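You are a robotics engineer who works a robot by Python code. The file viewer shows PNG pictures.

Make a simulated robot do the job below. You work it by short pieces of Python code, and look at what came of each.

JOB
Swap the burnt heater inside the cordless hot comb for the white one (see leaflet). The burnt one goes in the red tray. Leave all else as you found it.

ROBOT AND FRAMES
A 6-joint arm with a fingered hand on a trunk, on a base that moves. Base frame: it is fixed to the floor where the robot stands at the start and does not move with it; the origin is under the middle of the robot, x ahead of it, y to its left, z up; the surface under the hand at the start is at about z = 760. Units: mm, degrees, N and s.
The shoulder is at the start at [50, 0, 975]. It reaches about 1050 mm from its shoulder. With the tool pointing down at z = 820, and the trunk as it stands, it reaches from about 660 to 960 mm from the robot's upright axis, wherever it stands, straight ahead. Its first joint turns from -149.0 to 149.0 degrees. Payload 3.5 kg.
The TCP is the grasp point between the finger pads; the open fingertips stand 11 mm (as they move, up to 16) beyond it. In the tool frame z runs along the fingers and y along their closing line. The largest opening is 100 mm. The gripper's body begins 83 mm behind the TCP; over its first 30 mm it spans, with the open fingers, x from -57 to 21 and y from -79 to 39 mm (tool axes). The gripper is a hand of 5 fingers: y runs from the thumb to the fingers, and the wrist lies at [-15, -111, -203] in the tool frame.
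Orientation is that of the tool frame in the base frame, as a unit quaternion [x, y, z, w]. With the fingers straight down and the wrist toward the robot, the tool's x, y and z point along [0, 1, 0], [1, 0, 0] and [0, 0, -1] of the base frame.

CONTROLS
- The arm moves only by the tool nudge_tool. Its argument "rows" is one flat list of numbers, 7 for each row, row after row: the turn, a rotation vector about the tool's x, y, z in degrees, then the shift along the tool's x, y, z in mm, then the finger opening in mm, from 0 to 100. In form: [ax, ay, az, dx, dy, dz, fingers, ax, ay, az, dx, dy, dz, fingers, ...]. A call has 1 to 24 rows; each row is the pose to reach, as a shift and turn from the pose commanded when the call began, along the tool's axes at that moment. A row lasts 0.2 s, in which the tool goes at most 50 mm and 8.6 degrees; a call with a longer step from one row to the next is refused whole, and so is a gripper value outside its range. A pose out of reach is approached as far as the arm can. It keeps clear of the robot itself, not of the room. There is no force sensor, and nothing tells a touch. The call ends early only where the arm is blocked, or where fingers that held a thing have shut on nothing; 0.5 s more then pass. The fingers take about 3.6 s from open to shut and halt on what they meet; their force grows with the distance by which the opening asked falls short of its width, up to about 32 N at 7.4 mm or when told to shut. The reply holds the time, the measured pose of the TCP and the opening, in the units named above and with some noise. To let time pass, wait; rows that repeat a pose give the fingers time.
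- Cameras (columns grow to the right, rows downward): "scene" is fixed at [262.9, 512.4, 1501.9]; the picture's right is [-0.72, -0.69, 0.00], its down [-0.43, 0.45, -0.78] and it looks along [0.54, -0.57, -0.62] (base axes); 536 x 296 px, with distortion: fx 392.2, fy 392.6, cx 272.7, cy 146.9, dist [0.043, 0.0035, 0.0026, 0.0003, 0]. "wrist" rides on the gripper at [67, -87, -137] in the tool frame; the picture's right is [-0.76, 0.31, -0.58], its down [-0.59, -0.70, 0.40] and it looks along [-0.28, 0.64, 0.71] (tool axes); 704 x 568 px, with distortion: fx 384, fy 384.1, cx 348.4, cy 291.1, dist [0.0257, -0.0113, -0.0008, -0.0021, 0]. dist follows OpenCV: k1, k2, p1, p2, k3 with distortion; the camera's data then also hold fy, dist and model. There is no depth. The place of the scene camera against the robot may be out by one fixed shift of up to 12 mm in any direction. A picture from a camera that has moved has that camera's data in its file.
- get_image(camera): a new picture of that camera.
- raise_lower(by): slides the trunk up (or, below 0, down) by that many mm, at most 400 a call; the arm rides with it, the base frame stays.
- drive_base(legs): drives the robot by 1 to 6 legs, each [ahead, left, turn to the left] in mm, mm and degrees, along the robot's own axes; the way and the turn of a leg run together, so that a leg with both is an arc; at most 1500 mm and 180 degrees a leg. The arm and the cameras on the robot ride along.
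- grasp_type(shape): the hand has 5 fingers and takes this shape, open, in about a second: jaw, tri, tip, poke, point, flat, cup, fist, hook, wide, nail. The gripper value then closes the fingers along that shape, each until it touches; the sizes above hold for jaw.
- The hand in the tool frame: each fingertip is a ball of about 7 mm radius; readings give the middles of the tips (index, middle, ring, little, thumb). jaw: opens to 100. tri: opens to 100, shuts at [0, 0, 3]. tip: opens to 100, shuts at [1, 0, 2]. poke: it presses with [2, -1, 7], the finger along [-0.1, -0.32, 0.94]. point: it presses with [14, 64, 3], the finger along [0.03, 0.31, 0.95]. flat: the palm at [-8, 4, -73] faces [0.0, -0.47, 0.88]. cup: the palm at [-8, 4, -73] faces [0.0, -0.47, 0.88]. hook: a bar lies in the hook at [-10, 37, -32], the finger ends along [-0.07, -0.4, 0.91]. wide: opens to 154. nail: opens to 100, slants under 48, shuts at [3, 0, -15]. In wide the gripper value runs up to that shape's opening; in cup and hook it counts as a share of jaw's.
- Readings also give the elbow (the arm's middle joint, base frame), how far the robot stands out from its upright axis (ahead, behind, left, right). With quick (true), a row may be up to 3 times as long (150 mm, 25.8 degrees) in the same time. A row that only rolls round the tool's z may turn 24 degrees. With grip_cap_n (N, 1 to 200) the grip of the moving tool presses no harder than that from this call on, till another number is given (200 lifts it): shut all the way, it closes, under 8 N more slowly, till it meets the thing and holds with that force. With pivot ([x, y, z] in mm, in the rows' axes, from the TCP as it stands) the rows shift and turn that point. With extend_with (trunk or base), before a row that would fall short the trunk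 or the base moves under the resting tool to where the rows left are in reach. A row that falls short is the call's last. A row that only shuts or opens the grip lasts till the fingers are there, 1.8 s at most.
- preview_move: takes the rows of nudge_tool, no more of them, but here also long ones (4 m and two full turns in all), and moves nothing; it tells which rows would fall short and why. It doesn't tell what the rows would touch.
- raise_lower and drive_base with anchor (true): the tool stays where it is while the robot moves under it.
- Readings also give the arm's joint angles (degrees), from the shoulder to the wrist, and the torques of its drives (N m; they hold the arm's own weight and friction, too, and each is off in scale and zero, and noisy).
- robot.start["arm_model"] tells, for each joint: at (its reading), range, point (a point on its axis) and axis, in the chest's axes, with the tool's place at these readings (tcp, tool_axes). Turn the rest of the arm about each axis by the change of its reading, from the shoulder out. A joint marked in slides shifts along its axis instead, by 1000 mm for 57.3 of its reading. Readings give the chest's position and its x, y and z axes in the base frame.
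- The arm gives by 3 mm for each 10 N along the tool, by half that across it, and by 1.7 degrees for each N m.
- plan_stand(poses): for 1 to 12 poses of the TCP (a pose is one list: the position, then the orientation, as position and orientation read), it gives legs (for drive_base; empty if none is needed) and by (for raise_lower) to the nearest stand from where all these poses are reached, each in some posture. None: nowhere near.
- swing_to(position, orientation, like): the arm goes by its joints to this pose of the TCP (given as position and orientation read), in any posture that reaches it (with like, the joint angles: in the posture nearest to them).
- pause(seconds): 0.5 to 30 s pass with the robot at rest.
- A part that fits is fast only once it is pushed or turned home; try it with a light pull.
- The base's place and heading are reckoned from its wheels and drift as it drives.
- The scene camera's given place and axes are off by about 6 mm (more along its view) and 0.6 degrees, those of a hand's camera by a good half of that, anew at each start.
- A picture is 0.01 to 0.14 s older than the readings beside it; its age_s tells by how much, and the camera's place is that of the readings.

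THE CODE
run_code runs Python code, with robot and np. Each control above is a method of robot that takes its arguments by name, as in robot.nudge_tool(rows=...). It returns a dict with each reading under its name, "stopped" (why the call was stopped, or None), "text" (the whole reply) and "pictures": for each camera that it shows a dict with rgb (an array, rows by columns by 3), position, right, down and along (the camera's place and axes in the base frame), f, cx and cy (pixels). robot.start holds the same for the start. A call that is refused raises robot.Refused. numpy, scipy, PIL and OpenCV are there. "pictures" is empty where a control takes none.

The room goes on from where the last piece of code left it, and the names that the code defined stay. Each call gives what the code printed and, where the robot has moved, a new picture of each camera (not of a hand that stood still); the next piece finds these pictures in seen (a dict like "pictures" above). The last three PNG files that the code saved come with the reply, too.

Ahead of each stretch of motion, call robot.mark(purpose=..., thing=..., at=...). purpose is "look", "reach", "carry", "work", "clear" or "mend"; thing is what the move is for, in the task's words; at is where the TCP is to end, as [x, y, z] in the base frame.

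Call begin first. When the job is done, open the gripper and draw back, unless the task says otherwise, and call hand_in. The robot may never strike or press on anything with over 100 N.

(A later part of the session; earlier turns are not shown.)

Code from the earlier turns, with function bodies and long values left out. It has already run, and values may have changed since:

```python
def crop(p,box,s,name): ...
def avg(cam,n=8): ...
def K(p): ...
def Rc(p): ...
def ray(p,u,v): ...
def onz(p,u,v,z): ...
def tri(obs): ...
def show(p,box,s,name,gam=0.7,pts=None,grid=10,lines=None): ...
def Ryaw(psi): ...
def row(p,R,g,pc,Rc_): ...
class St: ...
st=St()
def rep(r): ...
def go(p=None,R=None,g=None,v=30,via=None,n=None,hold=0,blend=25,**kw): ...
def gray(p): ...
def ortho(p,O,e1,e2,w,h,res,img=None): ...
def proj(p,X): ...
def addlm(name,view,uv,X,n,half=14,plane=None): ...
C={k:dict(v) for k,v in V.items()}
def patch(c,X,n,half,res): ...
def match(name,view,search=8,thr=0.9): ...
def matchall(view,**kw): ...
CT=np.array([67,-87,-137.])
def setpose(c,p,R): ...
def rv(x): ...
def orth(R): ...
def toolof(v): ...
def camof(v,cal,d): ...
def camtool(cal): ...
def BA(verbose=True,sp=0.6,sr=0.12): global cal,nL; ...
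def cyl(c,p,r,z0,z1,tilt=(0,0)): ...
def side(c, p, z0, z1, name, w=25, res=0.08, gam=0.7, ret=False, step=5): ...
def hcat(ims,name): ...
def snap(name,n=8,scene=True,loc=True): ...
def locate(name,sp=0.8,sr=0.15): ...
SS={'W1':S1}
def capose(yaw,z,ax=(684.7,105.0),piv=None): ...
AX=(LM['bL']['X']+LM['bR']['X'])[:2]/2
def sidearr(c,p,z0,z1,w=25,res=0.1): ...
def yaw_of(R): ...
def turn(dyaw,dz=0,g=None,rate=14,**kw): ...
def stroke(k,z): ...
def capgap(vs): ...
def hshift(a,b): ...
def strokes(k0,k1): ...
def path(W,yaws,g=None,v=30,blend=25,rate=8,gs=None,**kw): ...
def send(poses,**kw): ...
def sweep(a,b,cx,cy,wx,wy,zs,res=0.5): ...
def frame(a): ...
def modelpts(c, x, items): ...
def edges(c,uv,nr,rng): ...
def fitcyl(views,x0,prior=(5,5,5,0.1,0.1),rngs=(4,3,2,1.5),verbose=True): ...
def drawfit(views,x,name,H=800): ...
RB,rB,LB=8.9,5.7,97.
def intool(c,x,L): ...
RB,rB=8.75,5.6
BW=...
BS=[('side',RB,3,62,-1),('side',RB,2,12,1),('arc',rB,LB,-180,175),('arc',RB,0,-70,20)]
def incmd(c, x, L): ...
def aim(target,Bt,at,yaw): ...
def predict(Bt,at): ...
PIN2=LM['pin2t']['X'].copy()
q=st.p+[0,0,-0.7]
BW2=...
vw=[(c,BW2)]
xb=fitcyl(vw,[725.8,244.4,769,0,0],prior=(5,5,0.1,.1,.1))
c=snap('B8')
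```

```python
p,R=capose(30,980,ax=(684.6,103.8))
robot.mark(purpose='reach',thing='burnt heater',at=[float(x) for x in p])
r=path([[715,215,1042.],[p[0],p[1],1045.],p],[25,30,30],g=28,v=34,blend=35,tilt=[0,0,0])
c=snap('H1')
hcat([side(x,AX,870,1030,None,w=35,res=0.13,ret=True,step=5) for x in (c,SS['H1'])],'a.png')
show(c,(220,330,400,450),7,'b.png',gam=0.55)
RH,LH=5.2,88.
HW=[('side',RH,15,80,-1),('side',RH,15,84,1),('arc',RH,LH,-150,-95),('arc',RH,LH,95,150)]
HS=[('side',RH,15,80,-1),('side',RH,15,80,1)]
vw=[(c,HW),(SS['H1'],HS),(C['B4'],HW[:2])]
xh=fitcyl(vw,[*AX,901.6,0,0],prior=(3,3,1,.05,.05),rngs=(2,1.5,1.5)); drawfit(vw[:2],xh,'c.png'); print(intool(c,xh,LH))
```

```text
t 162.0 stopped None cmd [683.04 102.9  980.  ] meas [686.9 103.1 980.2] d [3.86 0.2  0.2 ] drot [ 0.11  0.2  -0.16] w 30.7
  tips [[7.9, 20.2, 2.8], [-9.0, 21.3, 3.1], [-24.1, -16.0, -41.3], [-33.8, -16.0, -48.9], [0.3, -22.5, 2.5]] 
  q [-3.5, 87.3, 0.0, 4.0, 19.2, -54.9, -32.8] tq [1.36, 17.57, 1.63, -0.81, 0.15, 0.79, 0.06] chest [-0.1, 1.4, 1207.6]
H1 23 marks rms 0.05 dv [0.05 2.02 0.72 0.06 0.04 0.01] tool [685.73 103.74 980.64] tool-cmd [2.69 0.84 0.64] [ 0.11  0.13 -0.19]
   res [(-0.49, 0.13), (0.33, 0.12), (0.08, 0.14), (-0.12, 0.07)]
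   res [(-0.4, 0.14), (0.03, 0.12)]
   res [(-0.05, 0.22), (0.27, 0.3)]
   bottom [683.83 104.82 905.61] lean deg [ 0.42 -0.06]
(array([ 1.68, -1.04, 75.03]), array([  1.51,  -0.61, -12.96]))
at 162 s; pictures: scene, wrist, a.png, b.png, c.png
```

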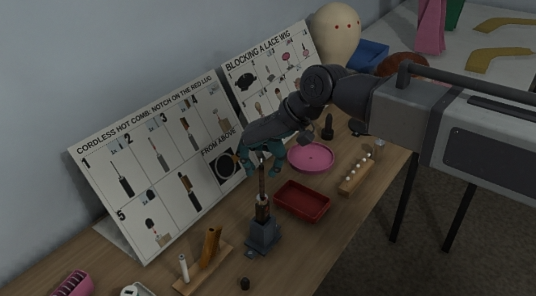

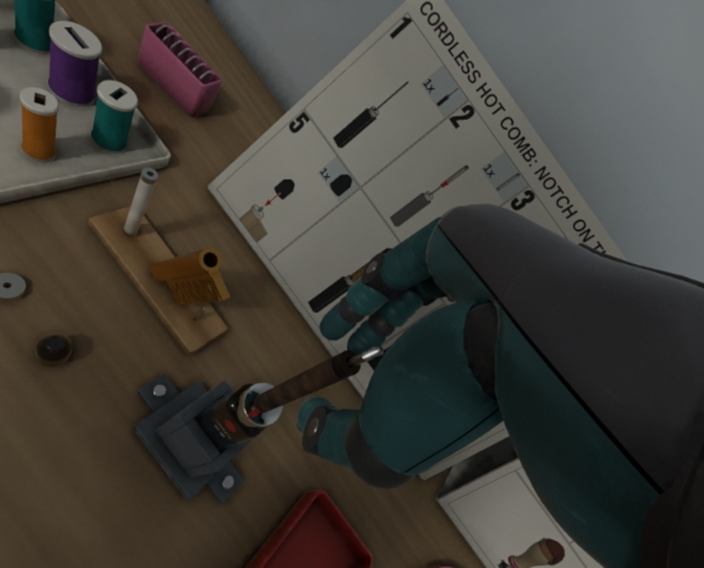

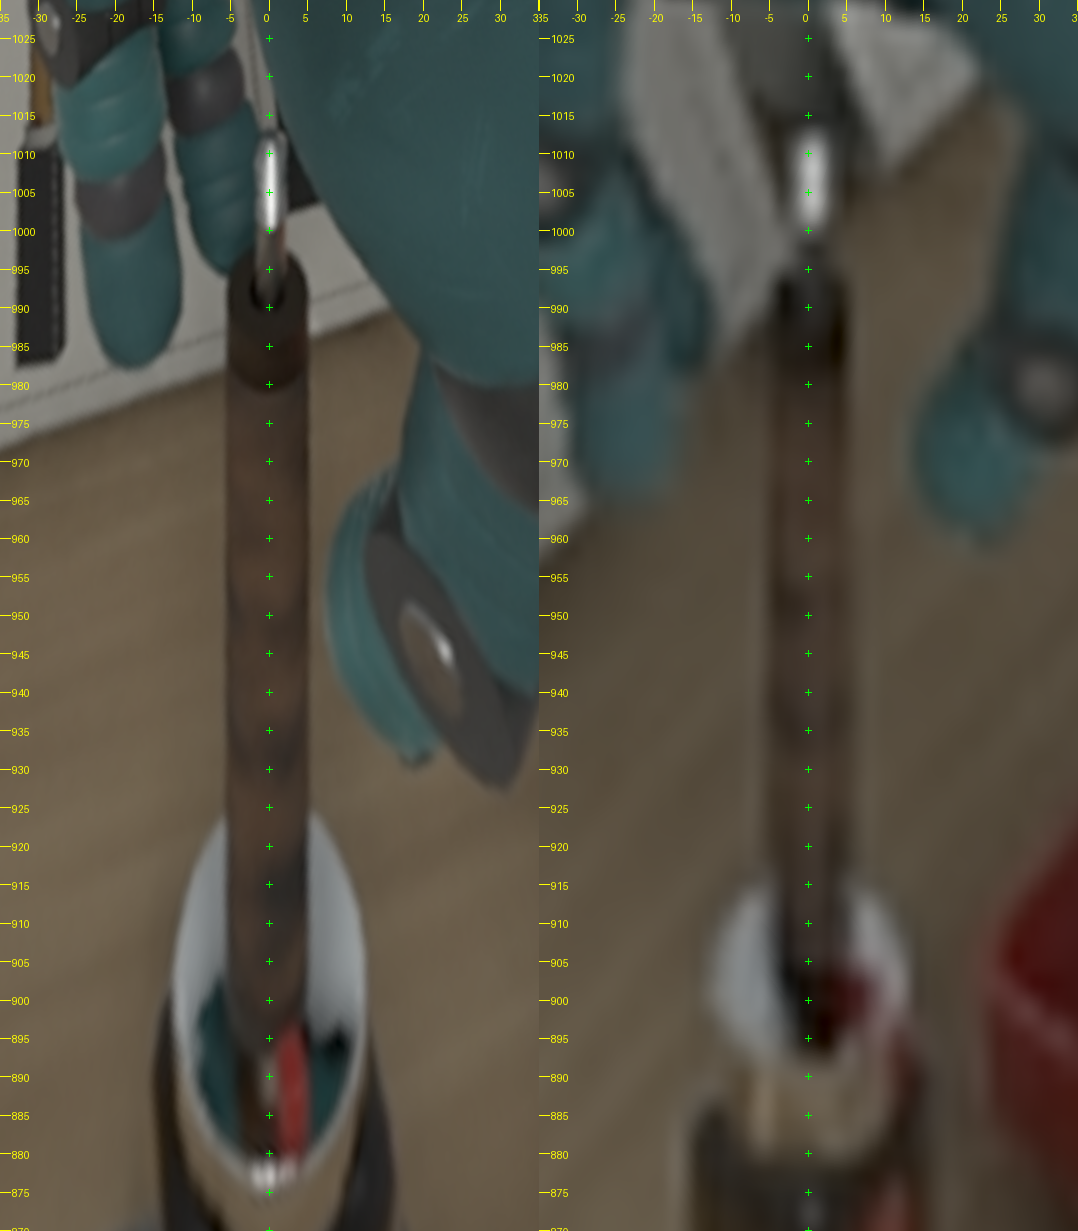

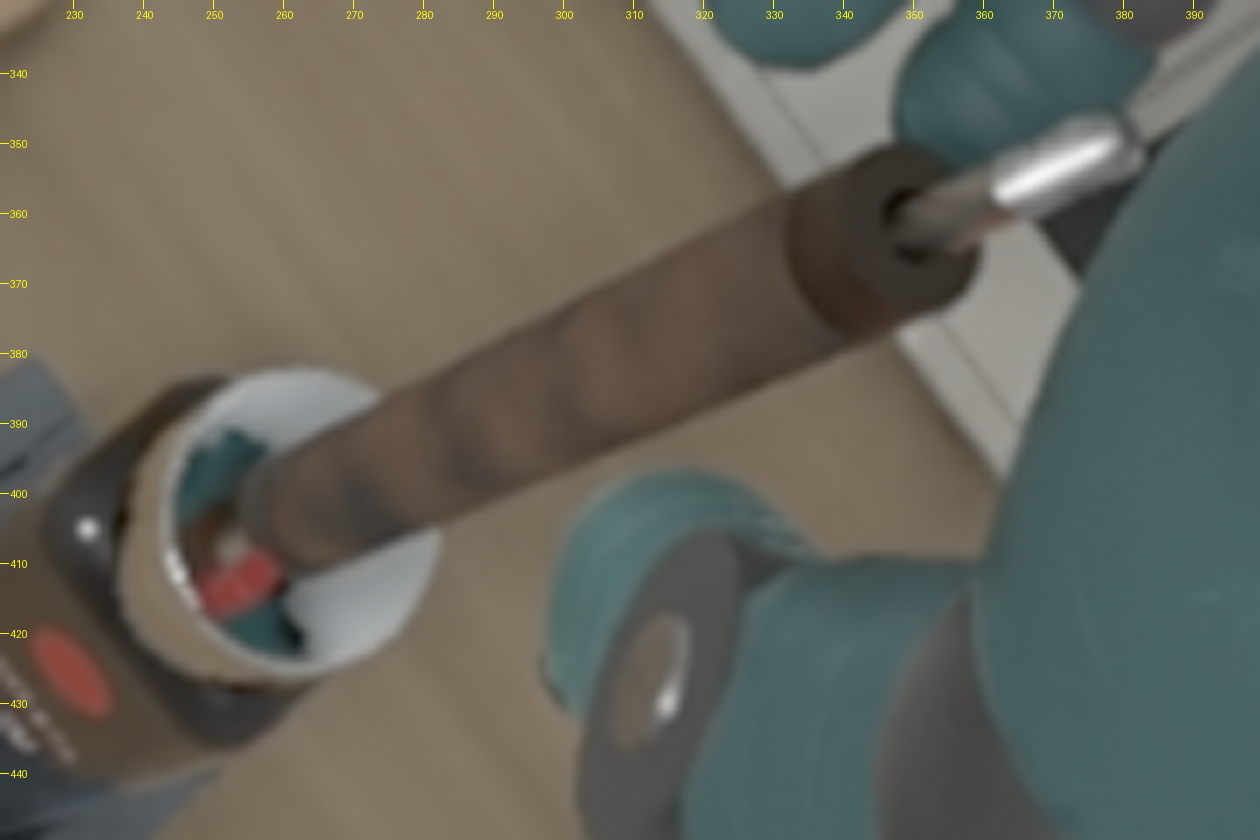

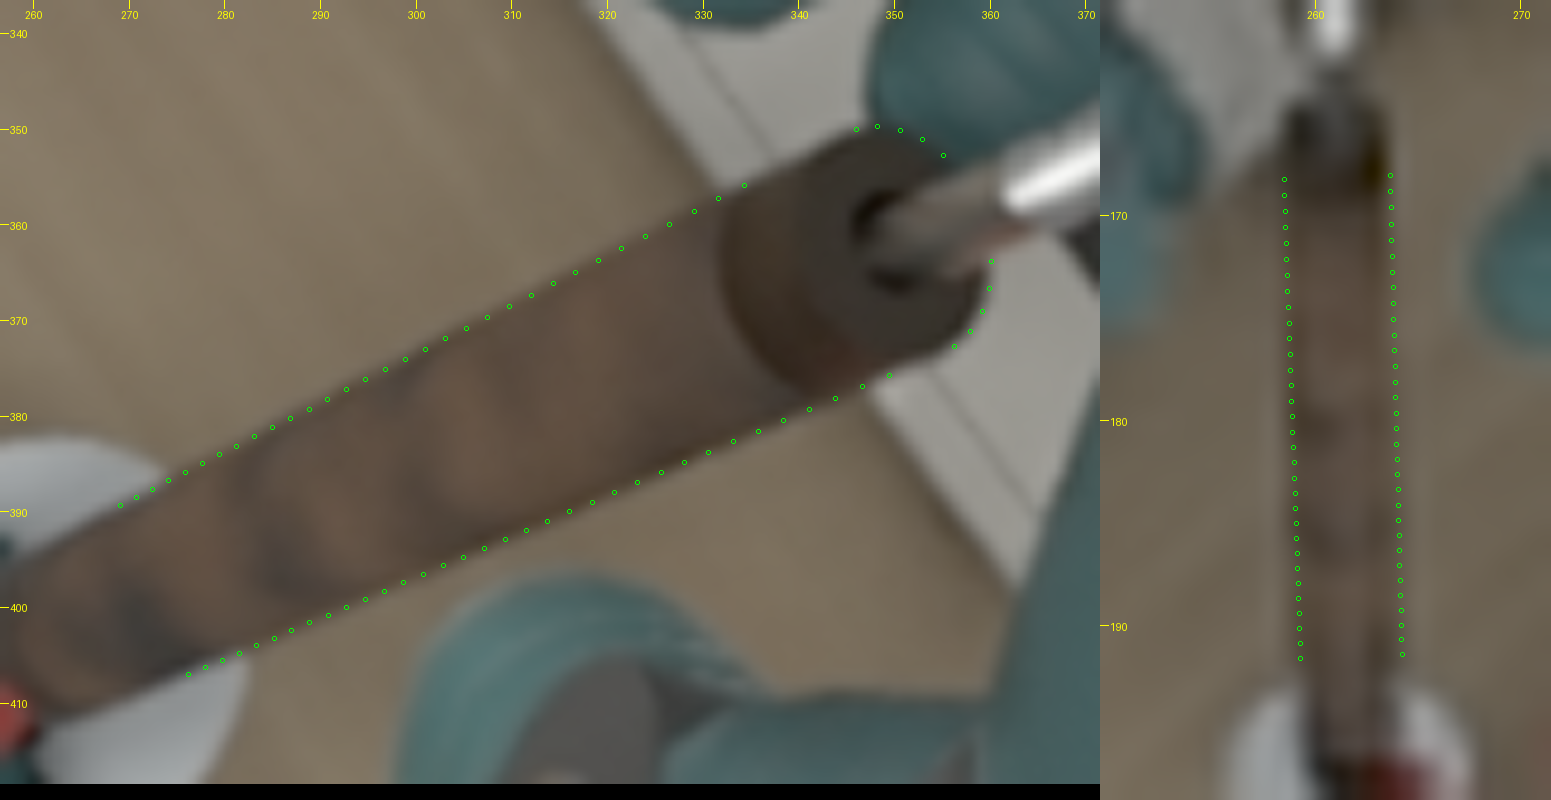

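```python
r=go(st.p+[-1.9,-0.2,0],g=0,grip_cap_n=7)
c=snap('H2')
robot.mark(purpose='carry',thing='burnt heater, off the rod and into the red tray',at=[712,-41,816])
r=go(st.p+[0,0,45],v=10)
c=snap('H3')
hcat([side(x,AX,870,1070,None,w=30,res=0.16,ret=True,step=10) for x in (C['H2'],c,SS['H2'],SS['H3'])],'a.png')
```

```text
t 162.6 stopped None cmd [681.14 102.7  980.  ] meas [681.5 104.5 980.6] d [0.36 1.8  0.6 ] drot [ 0.06  0.1  -0.16] w 23.8
  tips [[7.8, 19.1, 3.3], [-9.0, 16.7, 2.9], [-24.1, -16.0, -41.3], [-33.8, -16.0, -48.9], [0.0, -16.8, 3.1]] 
  q [-3.6, 87.3, 0.0, 3.8, 19.2, -54.9, -32.7] tq [1.62, 17.31, 1.22, -0.12, 0.08, 0.75, 0.09] chest [-0.2, 1.3, 1207.6]
H2 25 marks rms 0.06 dv [ 0.45  0.28  0.19 -0.01  0.09  0.02] tool [682.87 103.69 981.  ] tool-cmd [1.73 0.99 1.  ] [ 0.1   0.12 -0.2 ]
t 164.8 stopped None cmd [ 681.14  102.7  1025.  ] meas [ 681.9  103.6 1025.3] d [0.76 0.9  0.3 ] drot [ 0.06  0.1  -0.16] w 9.9
  tips [[9.3, 8.1, 1.2], [-9.2, 11.5, 4.3], [-24.1, -16.0, -41.3], [-33.8, -16.0, -48.9], [-0.1, -11.6, 3.6]] 
  q [-3.5, 92.1, 0.0, 3.7, 18.3, -59.4, -31.0] tq [1.54, 17.42, 1.44, 1.86, 0.15, 0.77, 0.06] chest [-0.2, 1.3, 1207.6]
H3 25 marks rms 0.03 dv [ 0.73  0.79  0.13 -0.09  0.06 -0.02] tool [ 682.34  102.65 1025.61] tool-cmd [ 1.2  -0.05  0.61] [ 0.09  0.1  -0.2 ]
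at 168 s; pictures: scene, wrist, a.png
```

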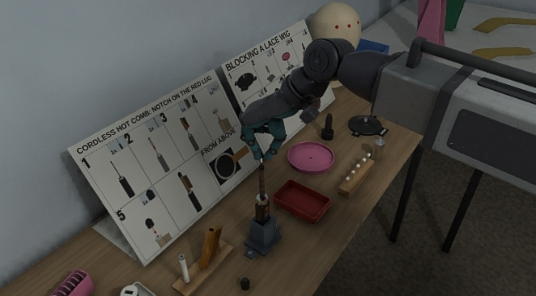

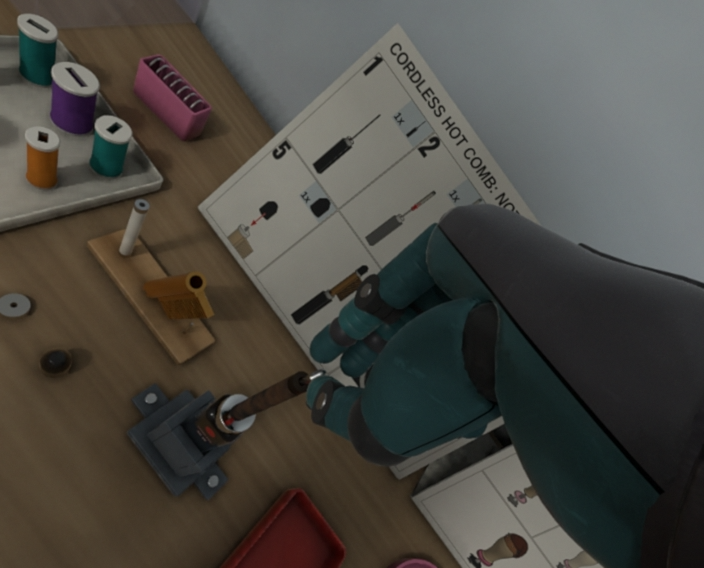

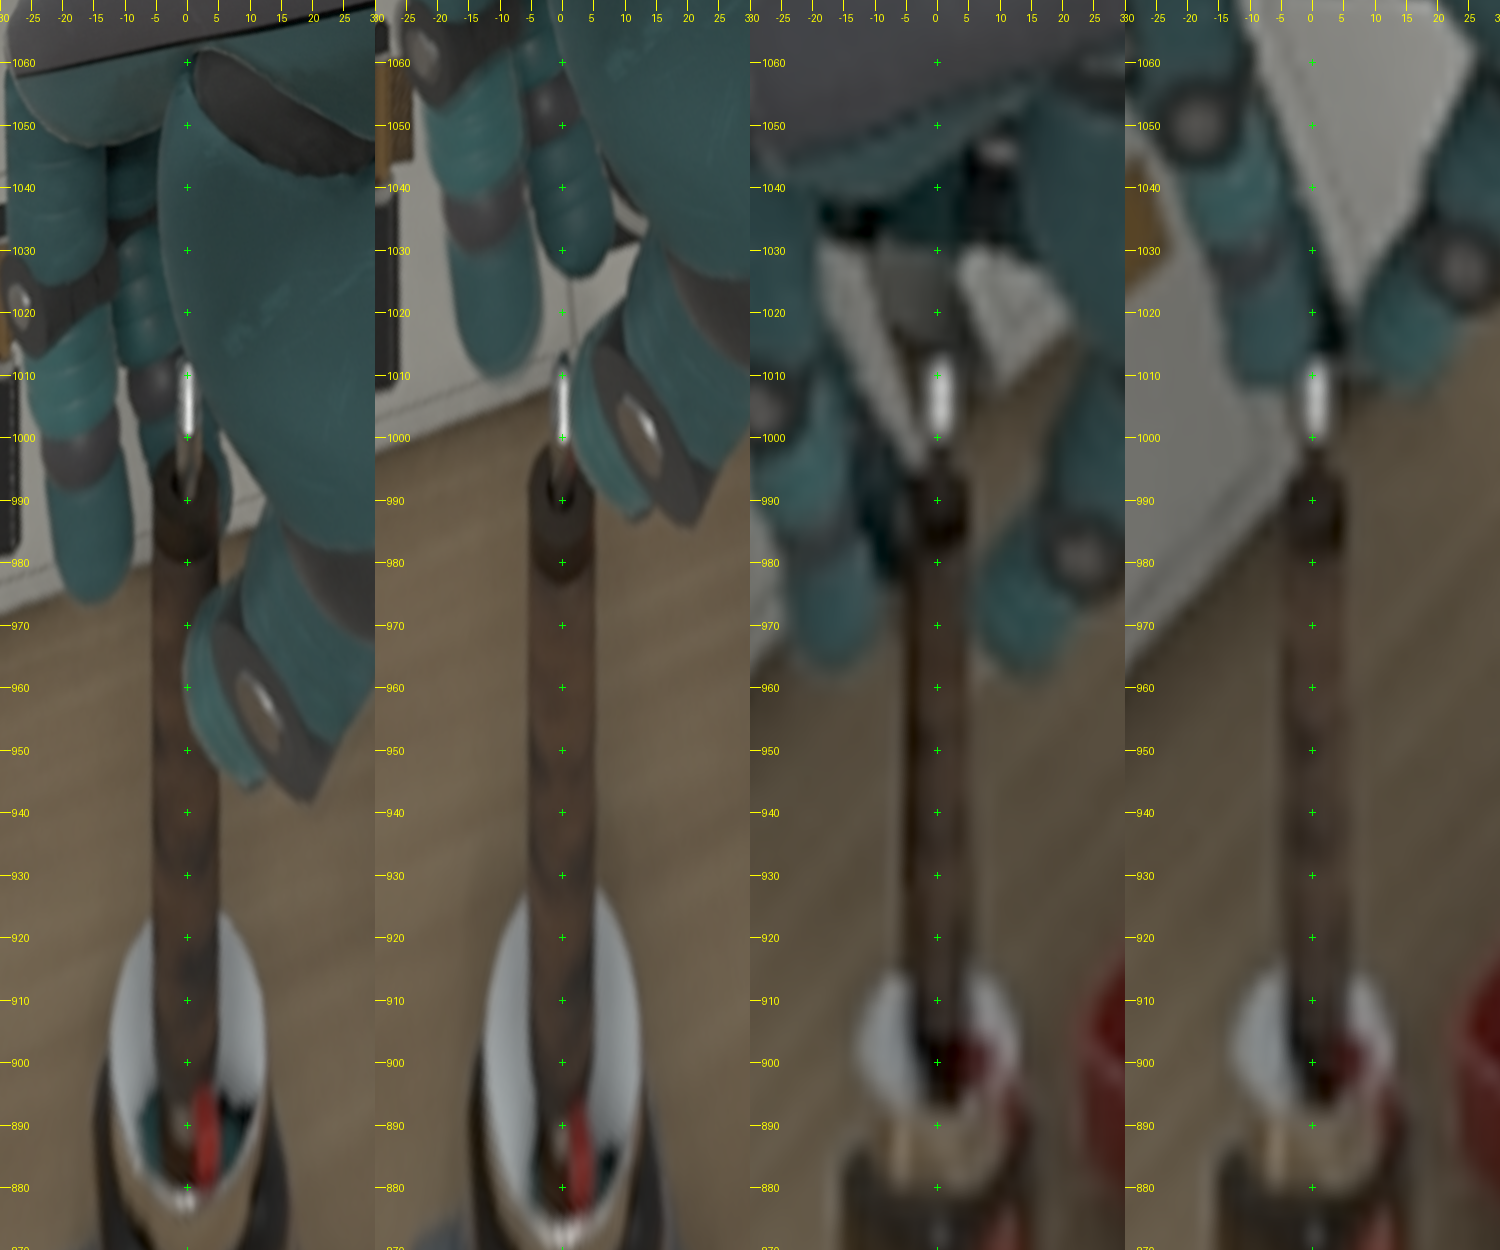

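```python
robot.mark(purpose='mend',thing='burnt heater, grip it again',at=[682.3,102.8,980])
r=send([(st.p,st.R,28)]+[([682.3,102.8,z],st.R,28) for z in (1018,1005,992,984,980.5)])
c=snap('H4')
print(c['tR'].T@(np.r_[AX,975]-c['tp']))
```

```text
t 170.1 stopped None cmd [682.3 102.8 980.5] meas [683.1 103.1 979.7] d [ 0.8  0.3 -0.8] drot [ 0.06  0.1  -0.16] w 27.5
  tips [[8.7, 21.6, 4.1], [-9.0, 21.3, 3.6], [-24.1, -16.0, -41.3], [-33.8, -16.0, -48.9], [0.2, -22.1, 3.6]] 
  q [-3.5, 87.3, 0.0, 3.9, 19.3, -54.8, -32.9] tq [1.71, 17.99, 1.32, -0.08, 0.01, 0.85, 0.18] chest [-0.2, 1.3, 1207.6]
H4 24 marks rms 0.05 dv [-0.62  0.83  0.09 -0.02  0.07  0.  ] tool [684.04 102.86 980.05] tool-cmd [ 1.74  0.06 -0.45] [ 0.1   0.13 -0.18]
[0.61 1.88 5.05]
at 170 s; pictures: scene, wrist
```

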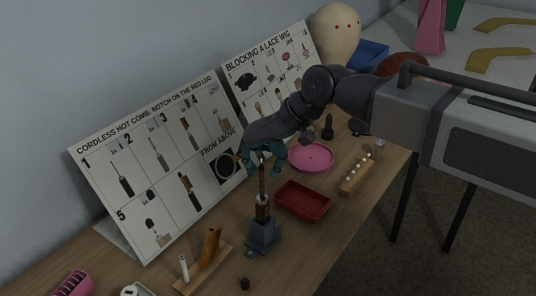

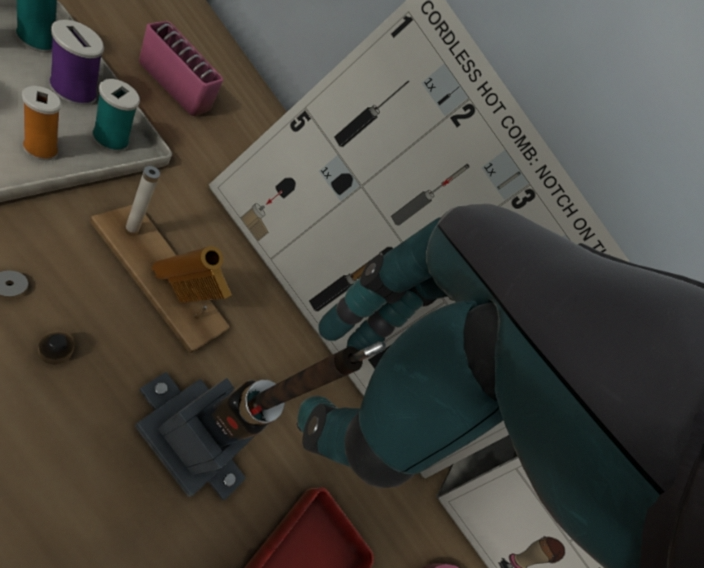

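```python
r=go(g=0,grip_cap_n=9)
c=snap('H5')
hcat([side(x,AX,930,1030,None,w=30,res=0.1,ret=True,step=5) for x in (c,SS['H5'])],'a.png')
show(c,(280,310,400,440),8,'b.png',gam=0.55)
```

```text
t 172.2 stopped None cmd [682.3 102.8 980.5] meas [683.1 102.9 980.1] d [ 0.8  0.1 -0.4] drot [ 0.06  0.1  -0.16] w 5.2
  tips [[9.4, 12.6, 3.1], [-9.7, 5.7, 3.2], [-24.1, -18.0, -45.6], [-33.0, -16.7, -53.9], [0.7, -8.2, 1.9]] 
  q [-3.5, 87.3, 0.0, 3.9, 19.3, -54.9, -32.9] tq [1.26, 17.96, 1.19, -0.5, 0.22, 0.86, 0.18] chest [-0.2, 1.3, 1207.6]
H5 25 marks rms 0.06 dv [-0.63  0.84  0.14 -0.03  0.08  0.01] tool [684.08 102.71 980.44] tool-cmd [ 1.78 -0.09 -0.06] [ 0.09  0.12 -0.19]
at 172 s; pictures: scene, wrist, a.png, b.png
```

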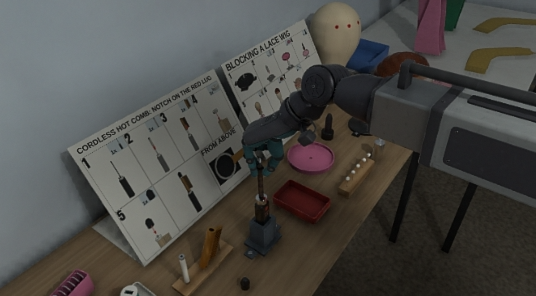

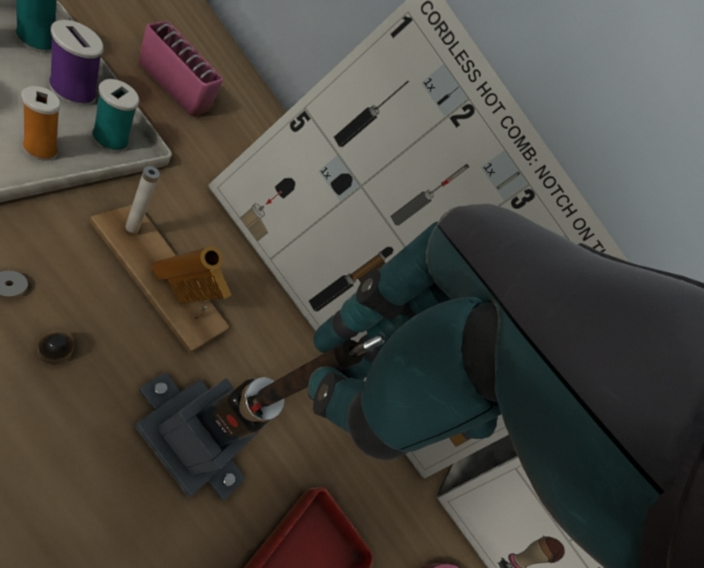

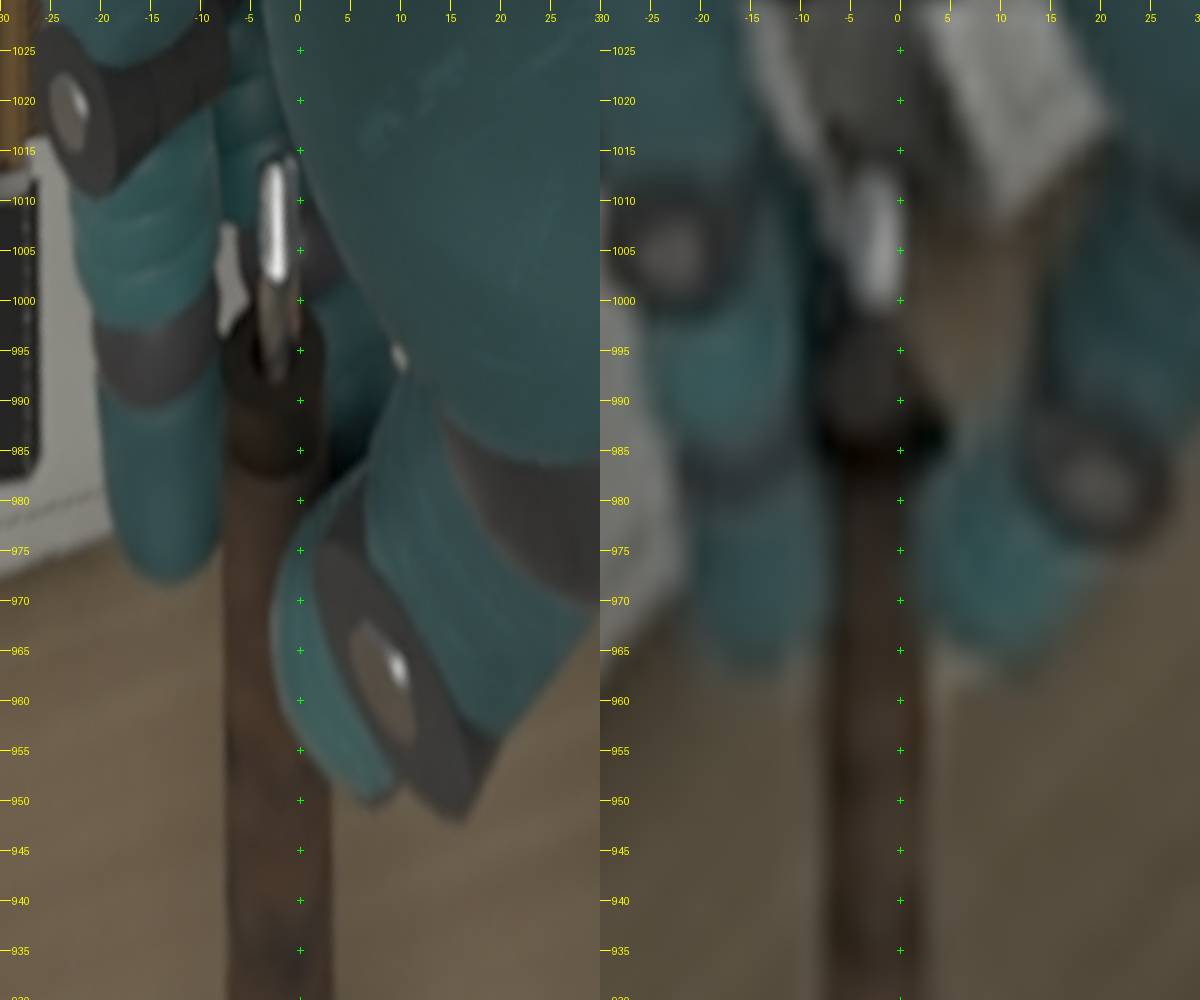

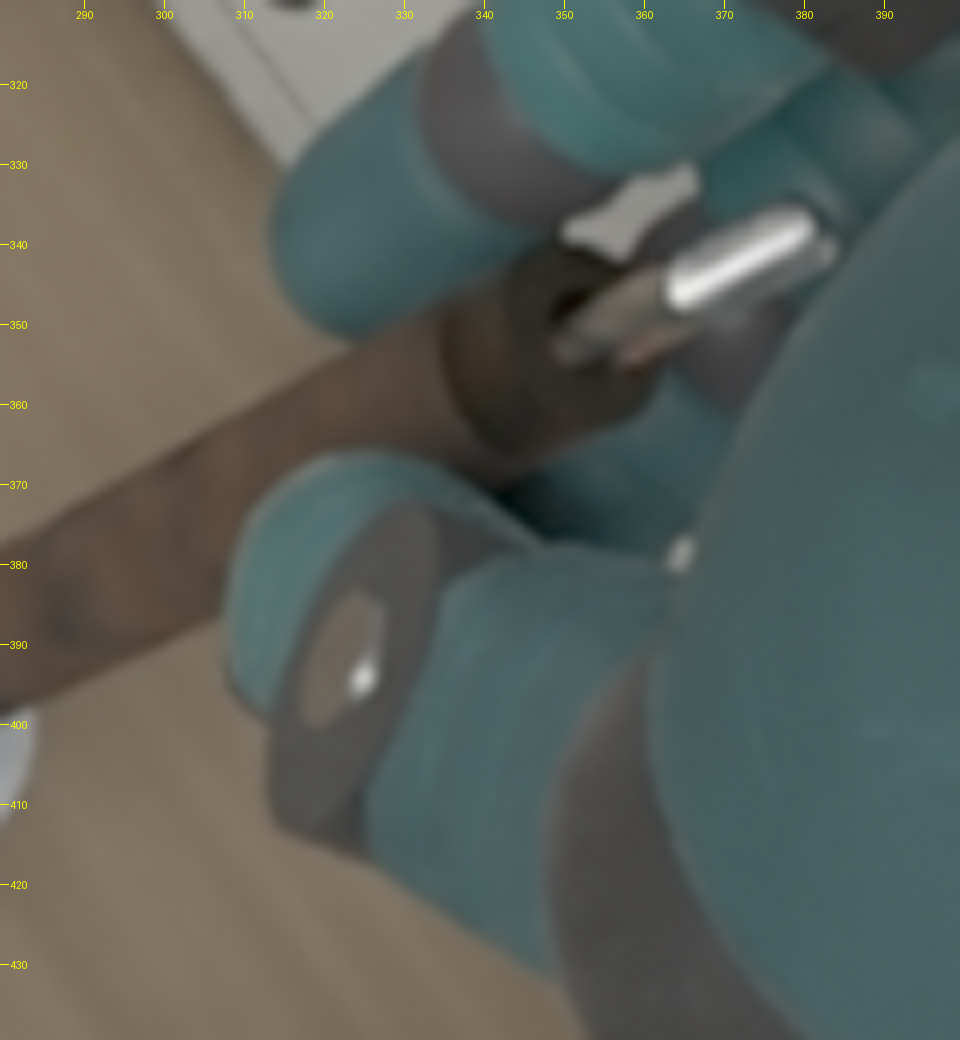

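```python
robot.mark(purpose='carry',thing='burnt heater, off the rod and into the red tray',at=[712,-41,816])
q=st.p+[-1.3,-2.5,0]
r=send([(q+[0,0,z],st.R,0) for z in (0,2,7,15,24,33,41,45)])
c=snap('H6')
hcat([side(x,AX,870,1070,None,w=30,res=0.16,ret=True,step=10) for x in (c,SS['H6'])],'a.png')
```

```text
t 174.2 stopped None cmd [ 681.   100.3 1025.5] meas [ 681.1  101.2 1026.5] d [0.1 0.9 1. ] drot [ 0.06  0.1  -0.16] w 5.7
  tips [[7.4, 13.1, 3.1], [-8.9, 3.5, 3.0], [-23.1, -19.2, -53.7], [-31.9, -17.6, -61.6], [1.1, -6.6, 2.2]] 
  q [-3.4, 92.1, 0.0, 3.7, 18.3, -59.4, -31.1] tq [1.14, 17.3, 1.7, 1.44, 0.16, 0.86, 0.14] chest [-0.1, 1.3, 1207.6]
H6 25 marks rms 0.03 dv [-0.35  0.3  -0.04  0.08  0.01 -0.03] tool [ 680.96  102.01 1025.84] tool-cmd [-0.04  1.71  0.34] [ 0.05  0.13 -0.19]
at 174 s; pictures: scene, wrist, a.png
```

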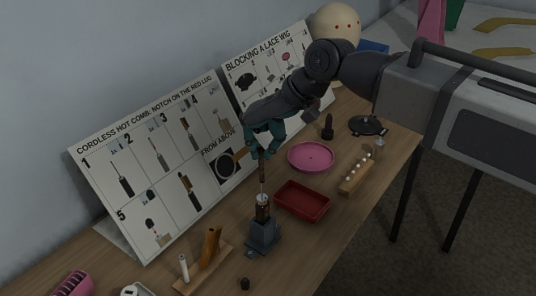

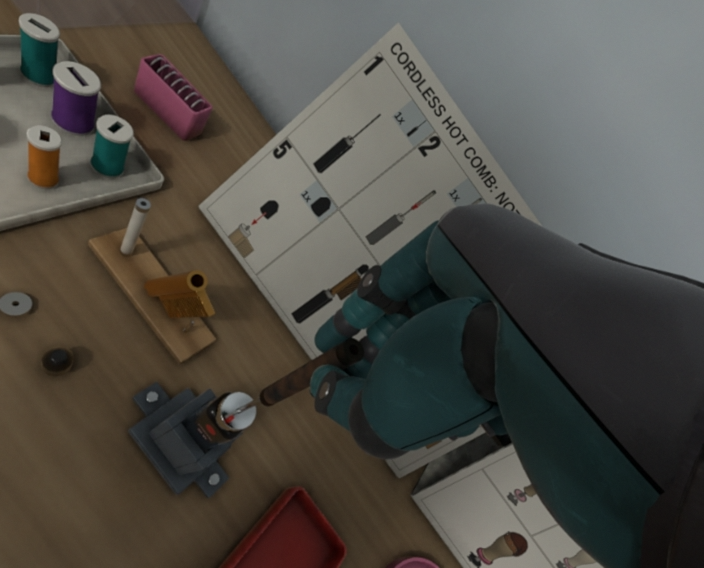

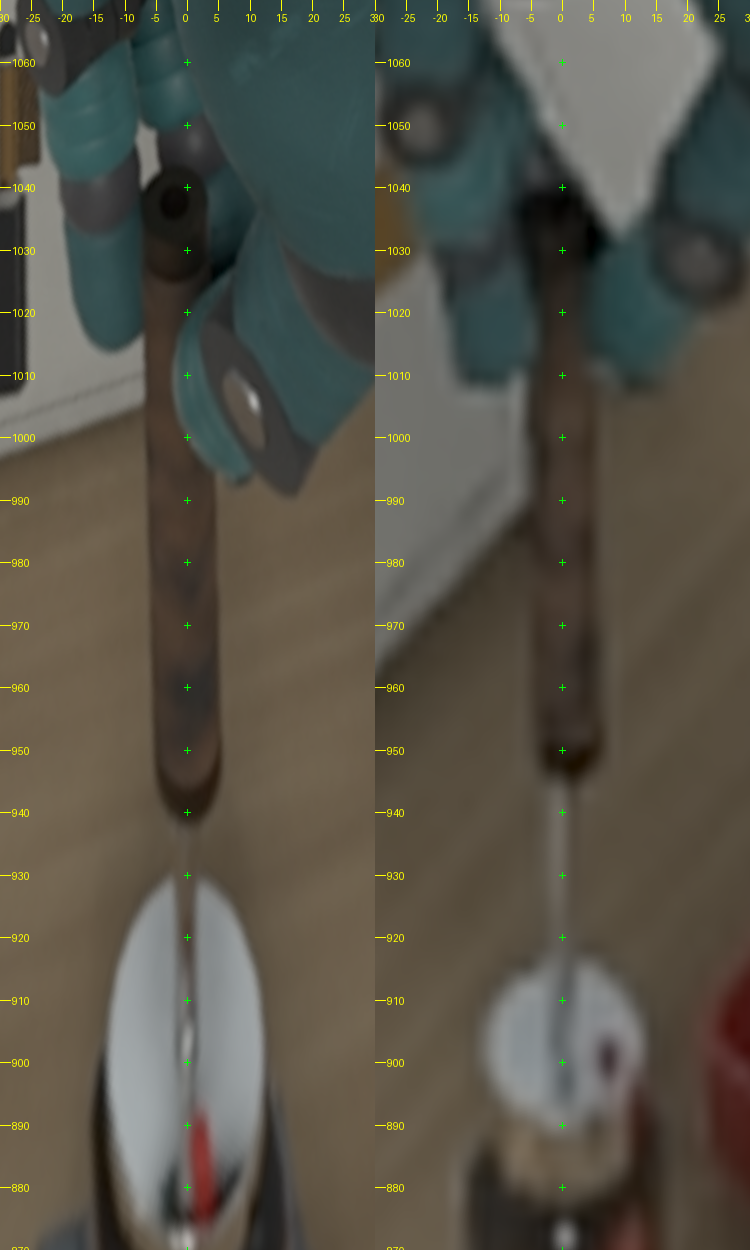

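```python
r=go(st.p+[0.3,-0.6,80],v=15)
c=snap('H7')
hcat([side(x,AX,880,1130,None,w=30,res=0.19,ret=True,step=10) for x in (c,SS['H7'])],'a.png')
RH,rH=5.3,2.3
HW=[('side',RH,2,58,-1),('side',RH,2,40,1),('arc',RH,0,-85,85),('arc',rH,LH,-180,170),('arc',RH,LH,100,260)]
HS=[('side',RH,5,55,-1),('side',RH,5,55,1),('arc',RH,0,-60,60)]
vw=[(c,HW),(SS['H7'],HS)]
xh=fitcyl(vw,[*AX,1029,0,0.01],prior=(5,5,1,.1,.1),rngs=(6,4,2,1.5)); drawfit(vw,xh,'c.png'); print(intool(c,xh,LH))
```

```text
t 176.1 stopped None cmd [ 681.3   99.7 1105.5] meas [ 682.3  100.  1105.9] d [1.  0.3 0.4] drot [ 0.06  0.1  -0.16] w 5.7
  tips [[7.4, 13.1, 3.1], [-8.9, 3.5, 3.0], [-23.1, -19.2, -53.7], [-31.9, -17.6, -61.6], [1.1, -6.6, 2.2]] 
  q [-3.3, 100.4, 0.0, 4.2, 17.1, -67.4, -28.4] tq [0.88, 17.73, 1.4, 5.44, 0.07, 0.73, 0.07] chest [-0.2, 1.3, 1207.6]
H7 25 marks rms 0.04 dv [ 0.12  0.53 -0.35  0.04  0.   -0.02] tool [ 682.54  100.75 1106.41] tool-cmd [1.24 1.05 0.91] [ 0.11  0.12 -0.18]
   res [(-0.14, 0.13), (0.15, 0.15), (-0.07, 0.17), (0.06, 0.1), (0.12, 0.28)]
   res [(-0.08, 0.29), (0.02, 0.12), (0.07, 0.85)]
   bottom [ 683.86  103.08 1031.98] lean deg [1.52 1.56]
(array([ 1.16,  2.36, 74.43]), array([  2.32,   5.5 , -13.5 ]))
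at 176 s; pictures: scene, wrist, a.png, c.png
```

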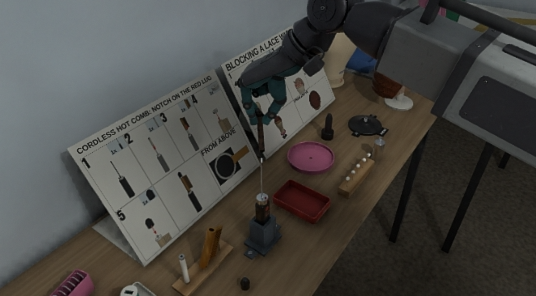

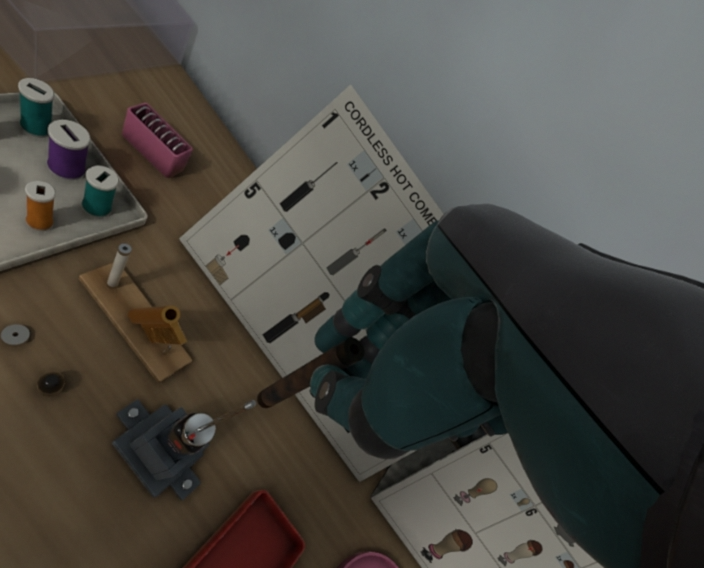

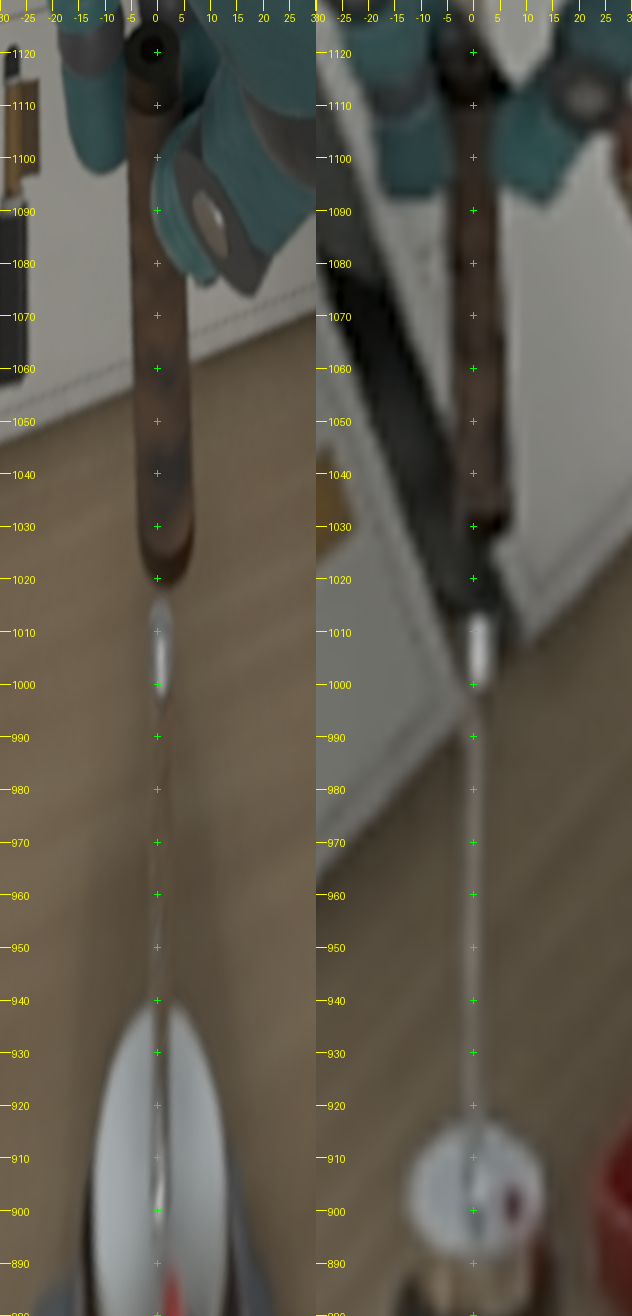

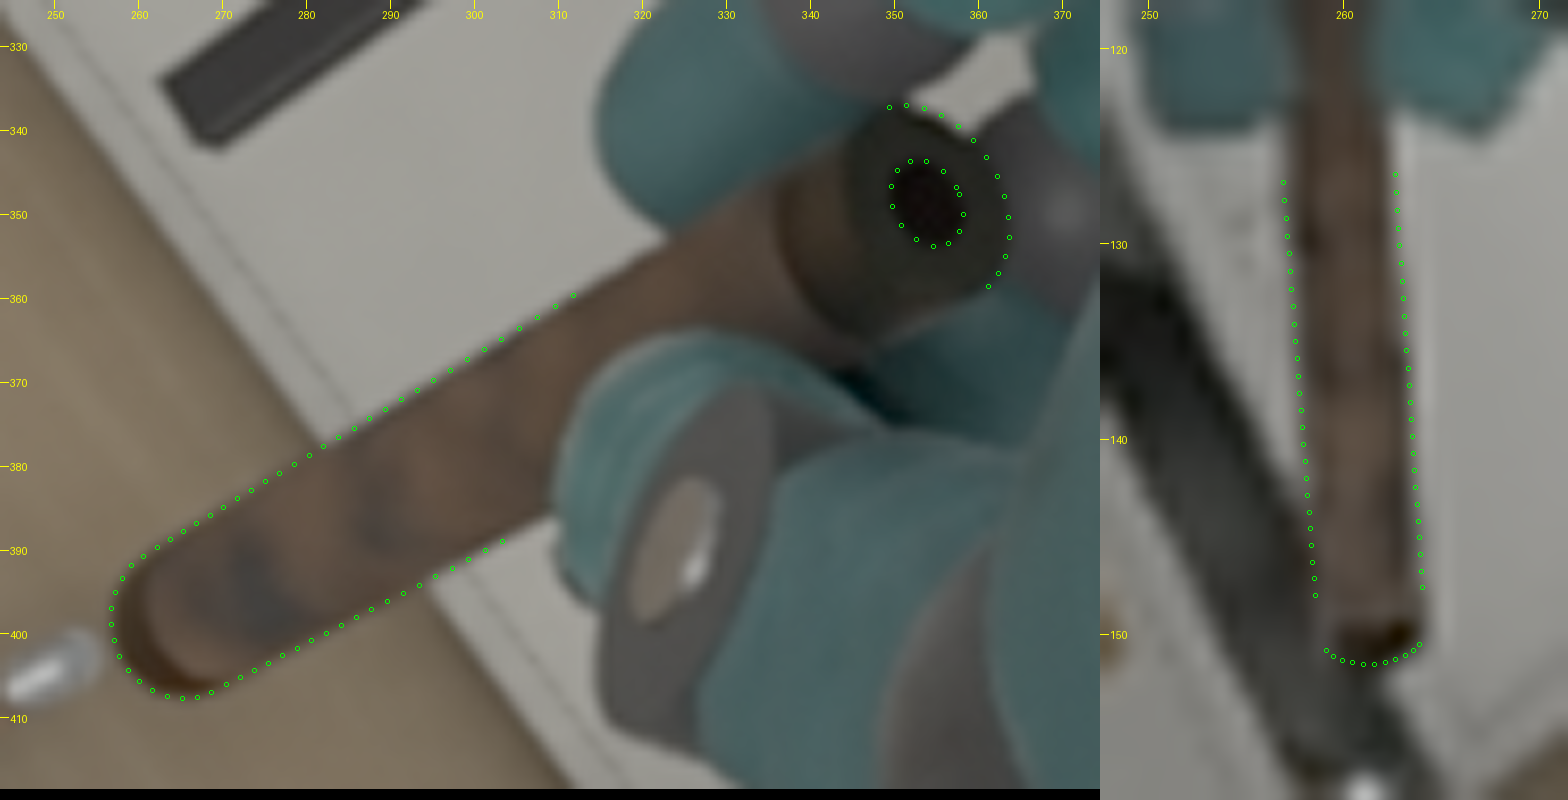

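```python
t1=tri([(C['S'],273,197),(C['W0'],117,418),(C['W14'],163,305)]); t2=tri([(C['S'],289.5,180),(C['W0'],185,441),(C['W14'],188,243)]); t3=tri([(C['S'],329.5,198.8),(C['W14'],290,283)]); t4=tri([(C['S'],313,217.5),(C['W0'],35,554)])
print(t1,t2,t3,t4,sep='\n')
TC=(t1[0]+t2[0]+t3[0]+t4[0])/4; u=np.array([np.cos(np.radians(8)),np.sin(np.radians(8)),0]); w=np.cross([0,0,1],u); print(TC)
Bt,at=incmd(C['H7'],xh,LH)
tv=w*50; R=rv(tv)@Ryaw(8)
bot=np.r_[TC[:2],775]-42*u
p=bot-R@Bt; print(p,R@at,'wrist',p+R@[-15,-111,-203],'cam',p+R@CT)
```

```text
(array([753.86,  -0.72, 777.04]), [array([-0.5,  0.1]), array([1. , 0.2]), array([1.1, 0.4])])
(array([763.11, -75.33, 781.5 ]), [array([-0.4, -0.2]), array([0.2, 1.2]), array([-0.3,  0.6])])
(array([641.12, -93.22, 782.5 ]), [array([ 0., -0.]), array([-0.1,  0.1])])
(array([631.17, -14.16, 784.03]), [array([-0., -0.]), array([-0. ,  0.1])])
[697.31 -45.86 781.27]
[709.24 -45.84 825.25] [0.78 0.12 0.61] wrist [ 794.66  -48.99 1040.76] cam [748.46  27.33 979.95]
at 176 s; pictures: none, as the robot has not moved
```

```python
r=path([[700,-50,1105.],p],[15,8],v=28,blend=70,tilt=tv)
c=snap('H8')
xp=predict(Bt,at); print(xp)
vw=[(c,HW),(SS['H8'],HS)]
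xh=fitcyl(vw[:1],xp,prior=(2,2,2,.1,.1),rngs=(4,2,1.5)); drawfit(vw,xh,'c.png'); print(intool(c,xh,LH))
```

```text
t 179.9 stopped None cmd [709.24 -45.84 825.25] meas [709.8 -44.8 825.9] d [0.56 1.04 0.65] drot [-0.06  0.33 -0.02] w 3.4
  tips [[8.8, 12.7, 3.2], [-8.4, 1.7, 2.9], [-22.8, -19.1, -55.2], [-32.6, -16.7, -63.0], [0.7, -4.8, 1.6]] 
  q [3.7, 77.4, 0.0, 16.4, -2.7, -90.4, -11.5] tq [1.65, 22.56, 0.89, -5.11, -0.33, -0.02, 0.05] chest [0.3, 1.9, 1207.6]
no marks
H8 0 marks rms -1.00 dv [0. 0. 0. 0. 0. 0.] tool [709.67 -45.78 826.12] tool-cmd [0.43 0.07 0.88] [-0.05  0.38  0.1 ]
[655.72 -51.7  775.     1.27   0.2 ]
   res [(0.2, 0.65), (-0.31, 0.92), (2.36, 1.45), (0.14, 0.29), (0.22, 0.28)]
   bottom [656.03 -56.02 774.03] lean deg [50.45 15.44]
(array([-2.58,  5.35, 75.23]), array([  3.1 ,   6.39, -12.58]))
at 180 s; pictures: scene, wrist, c.png
```

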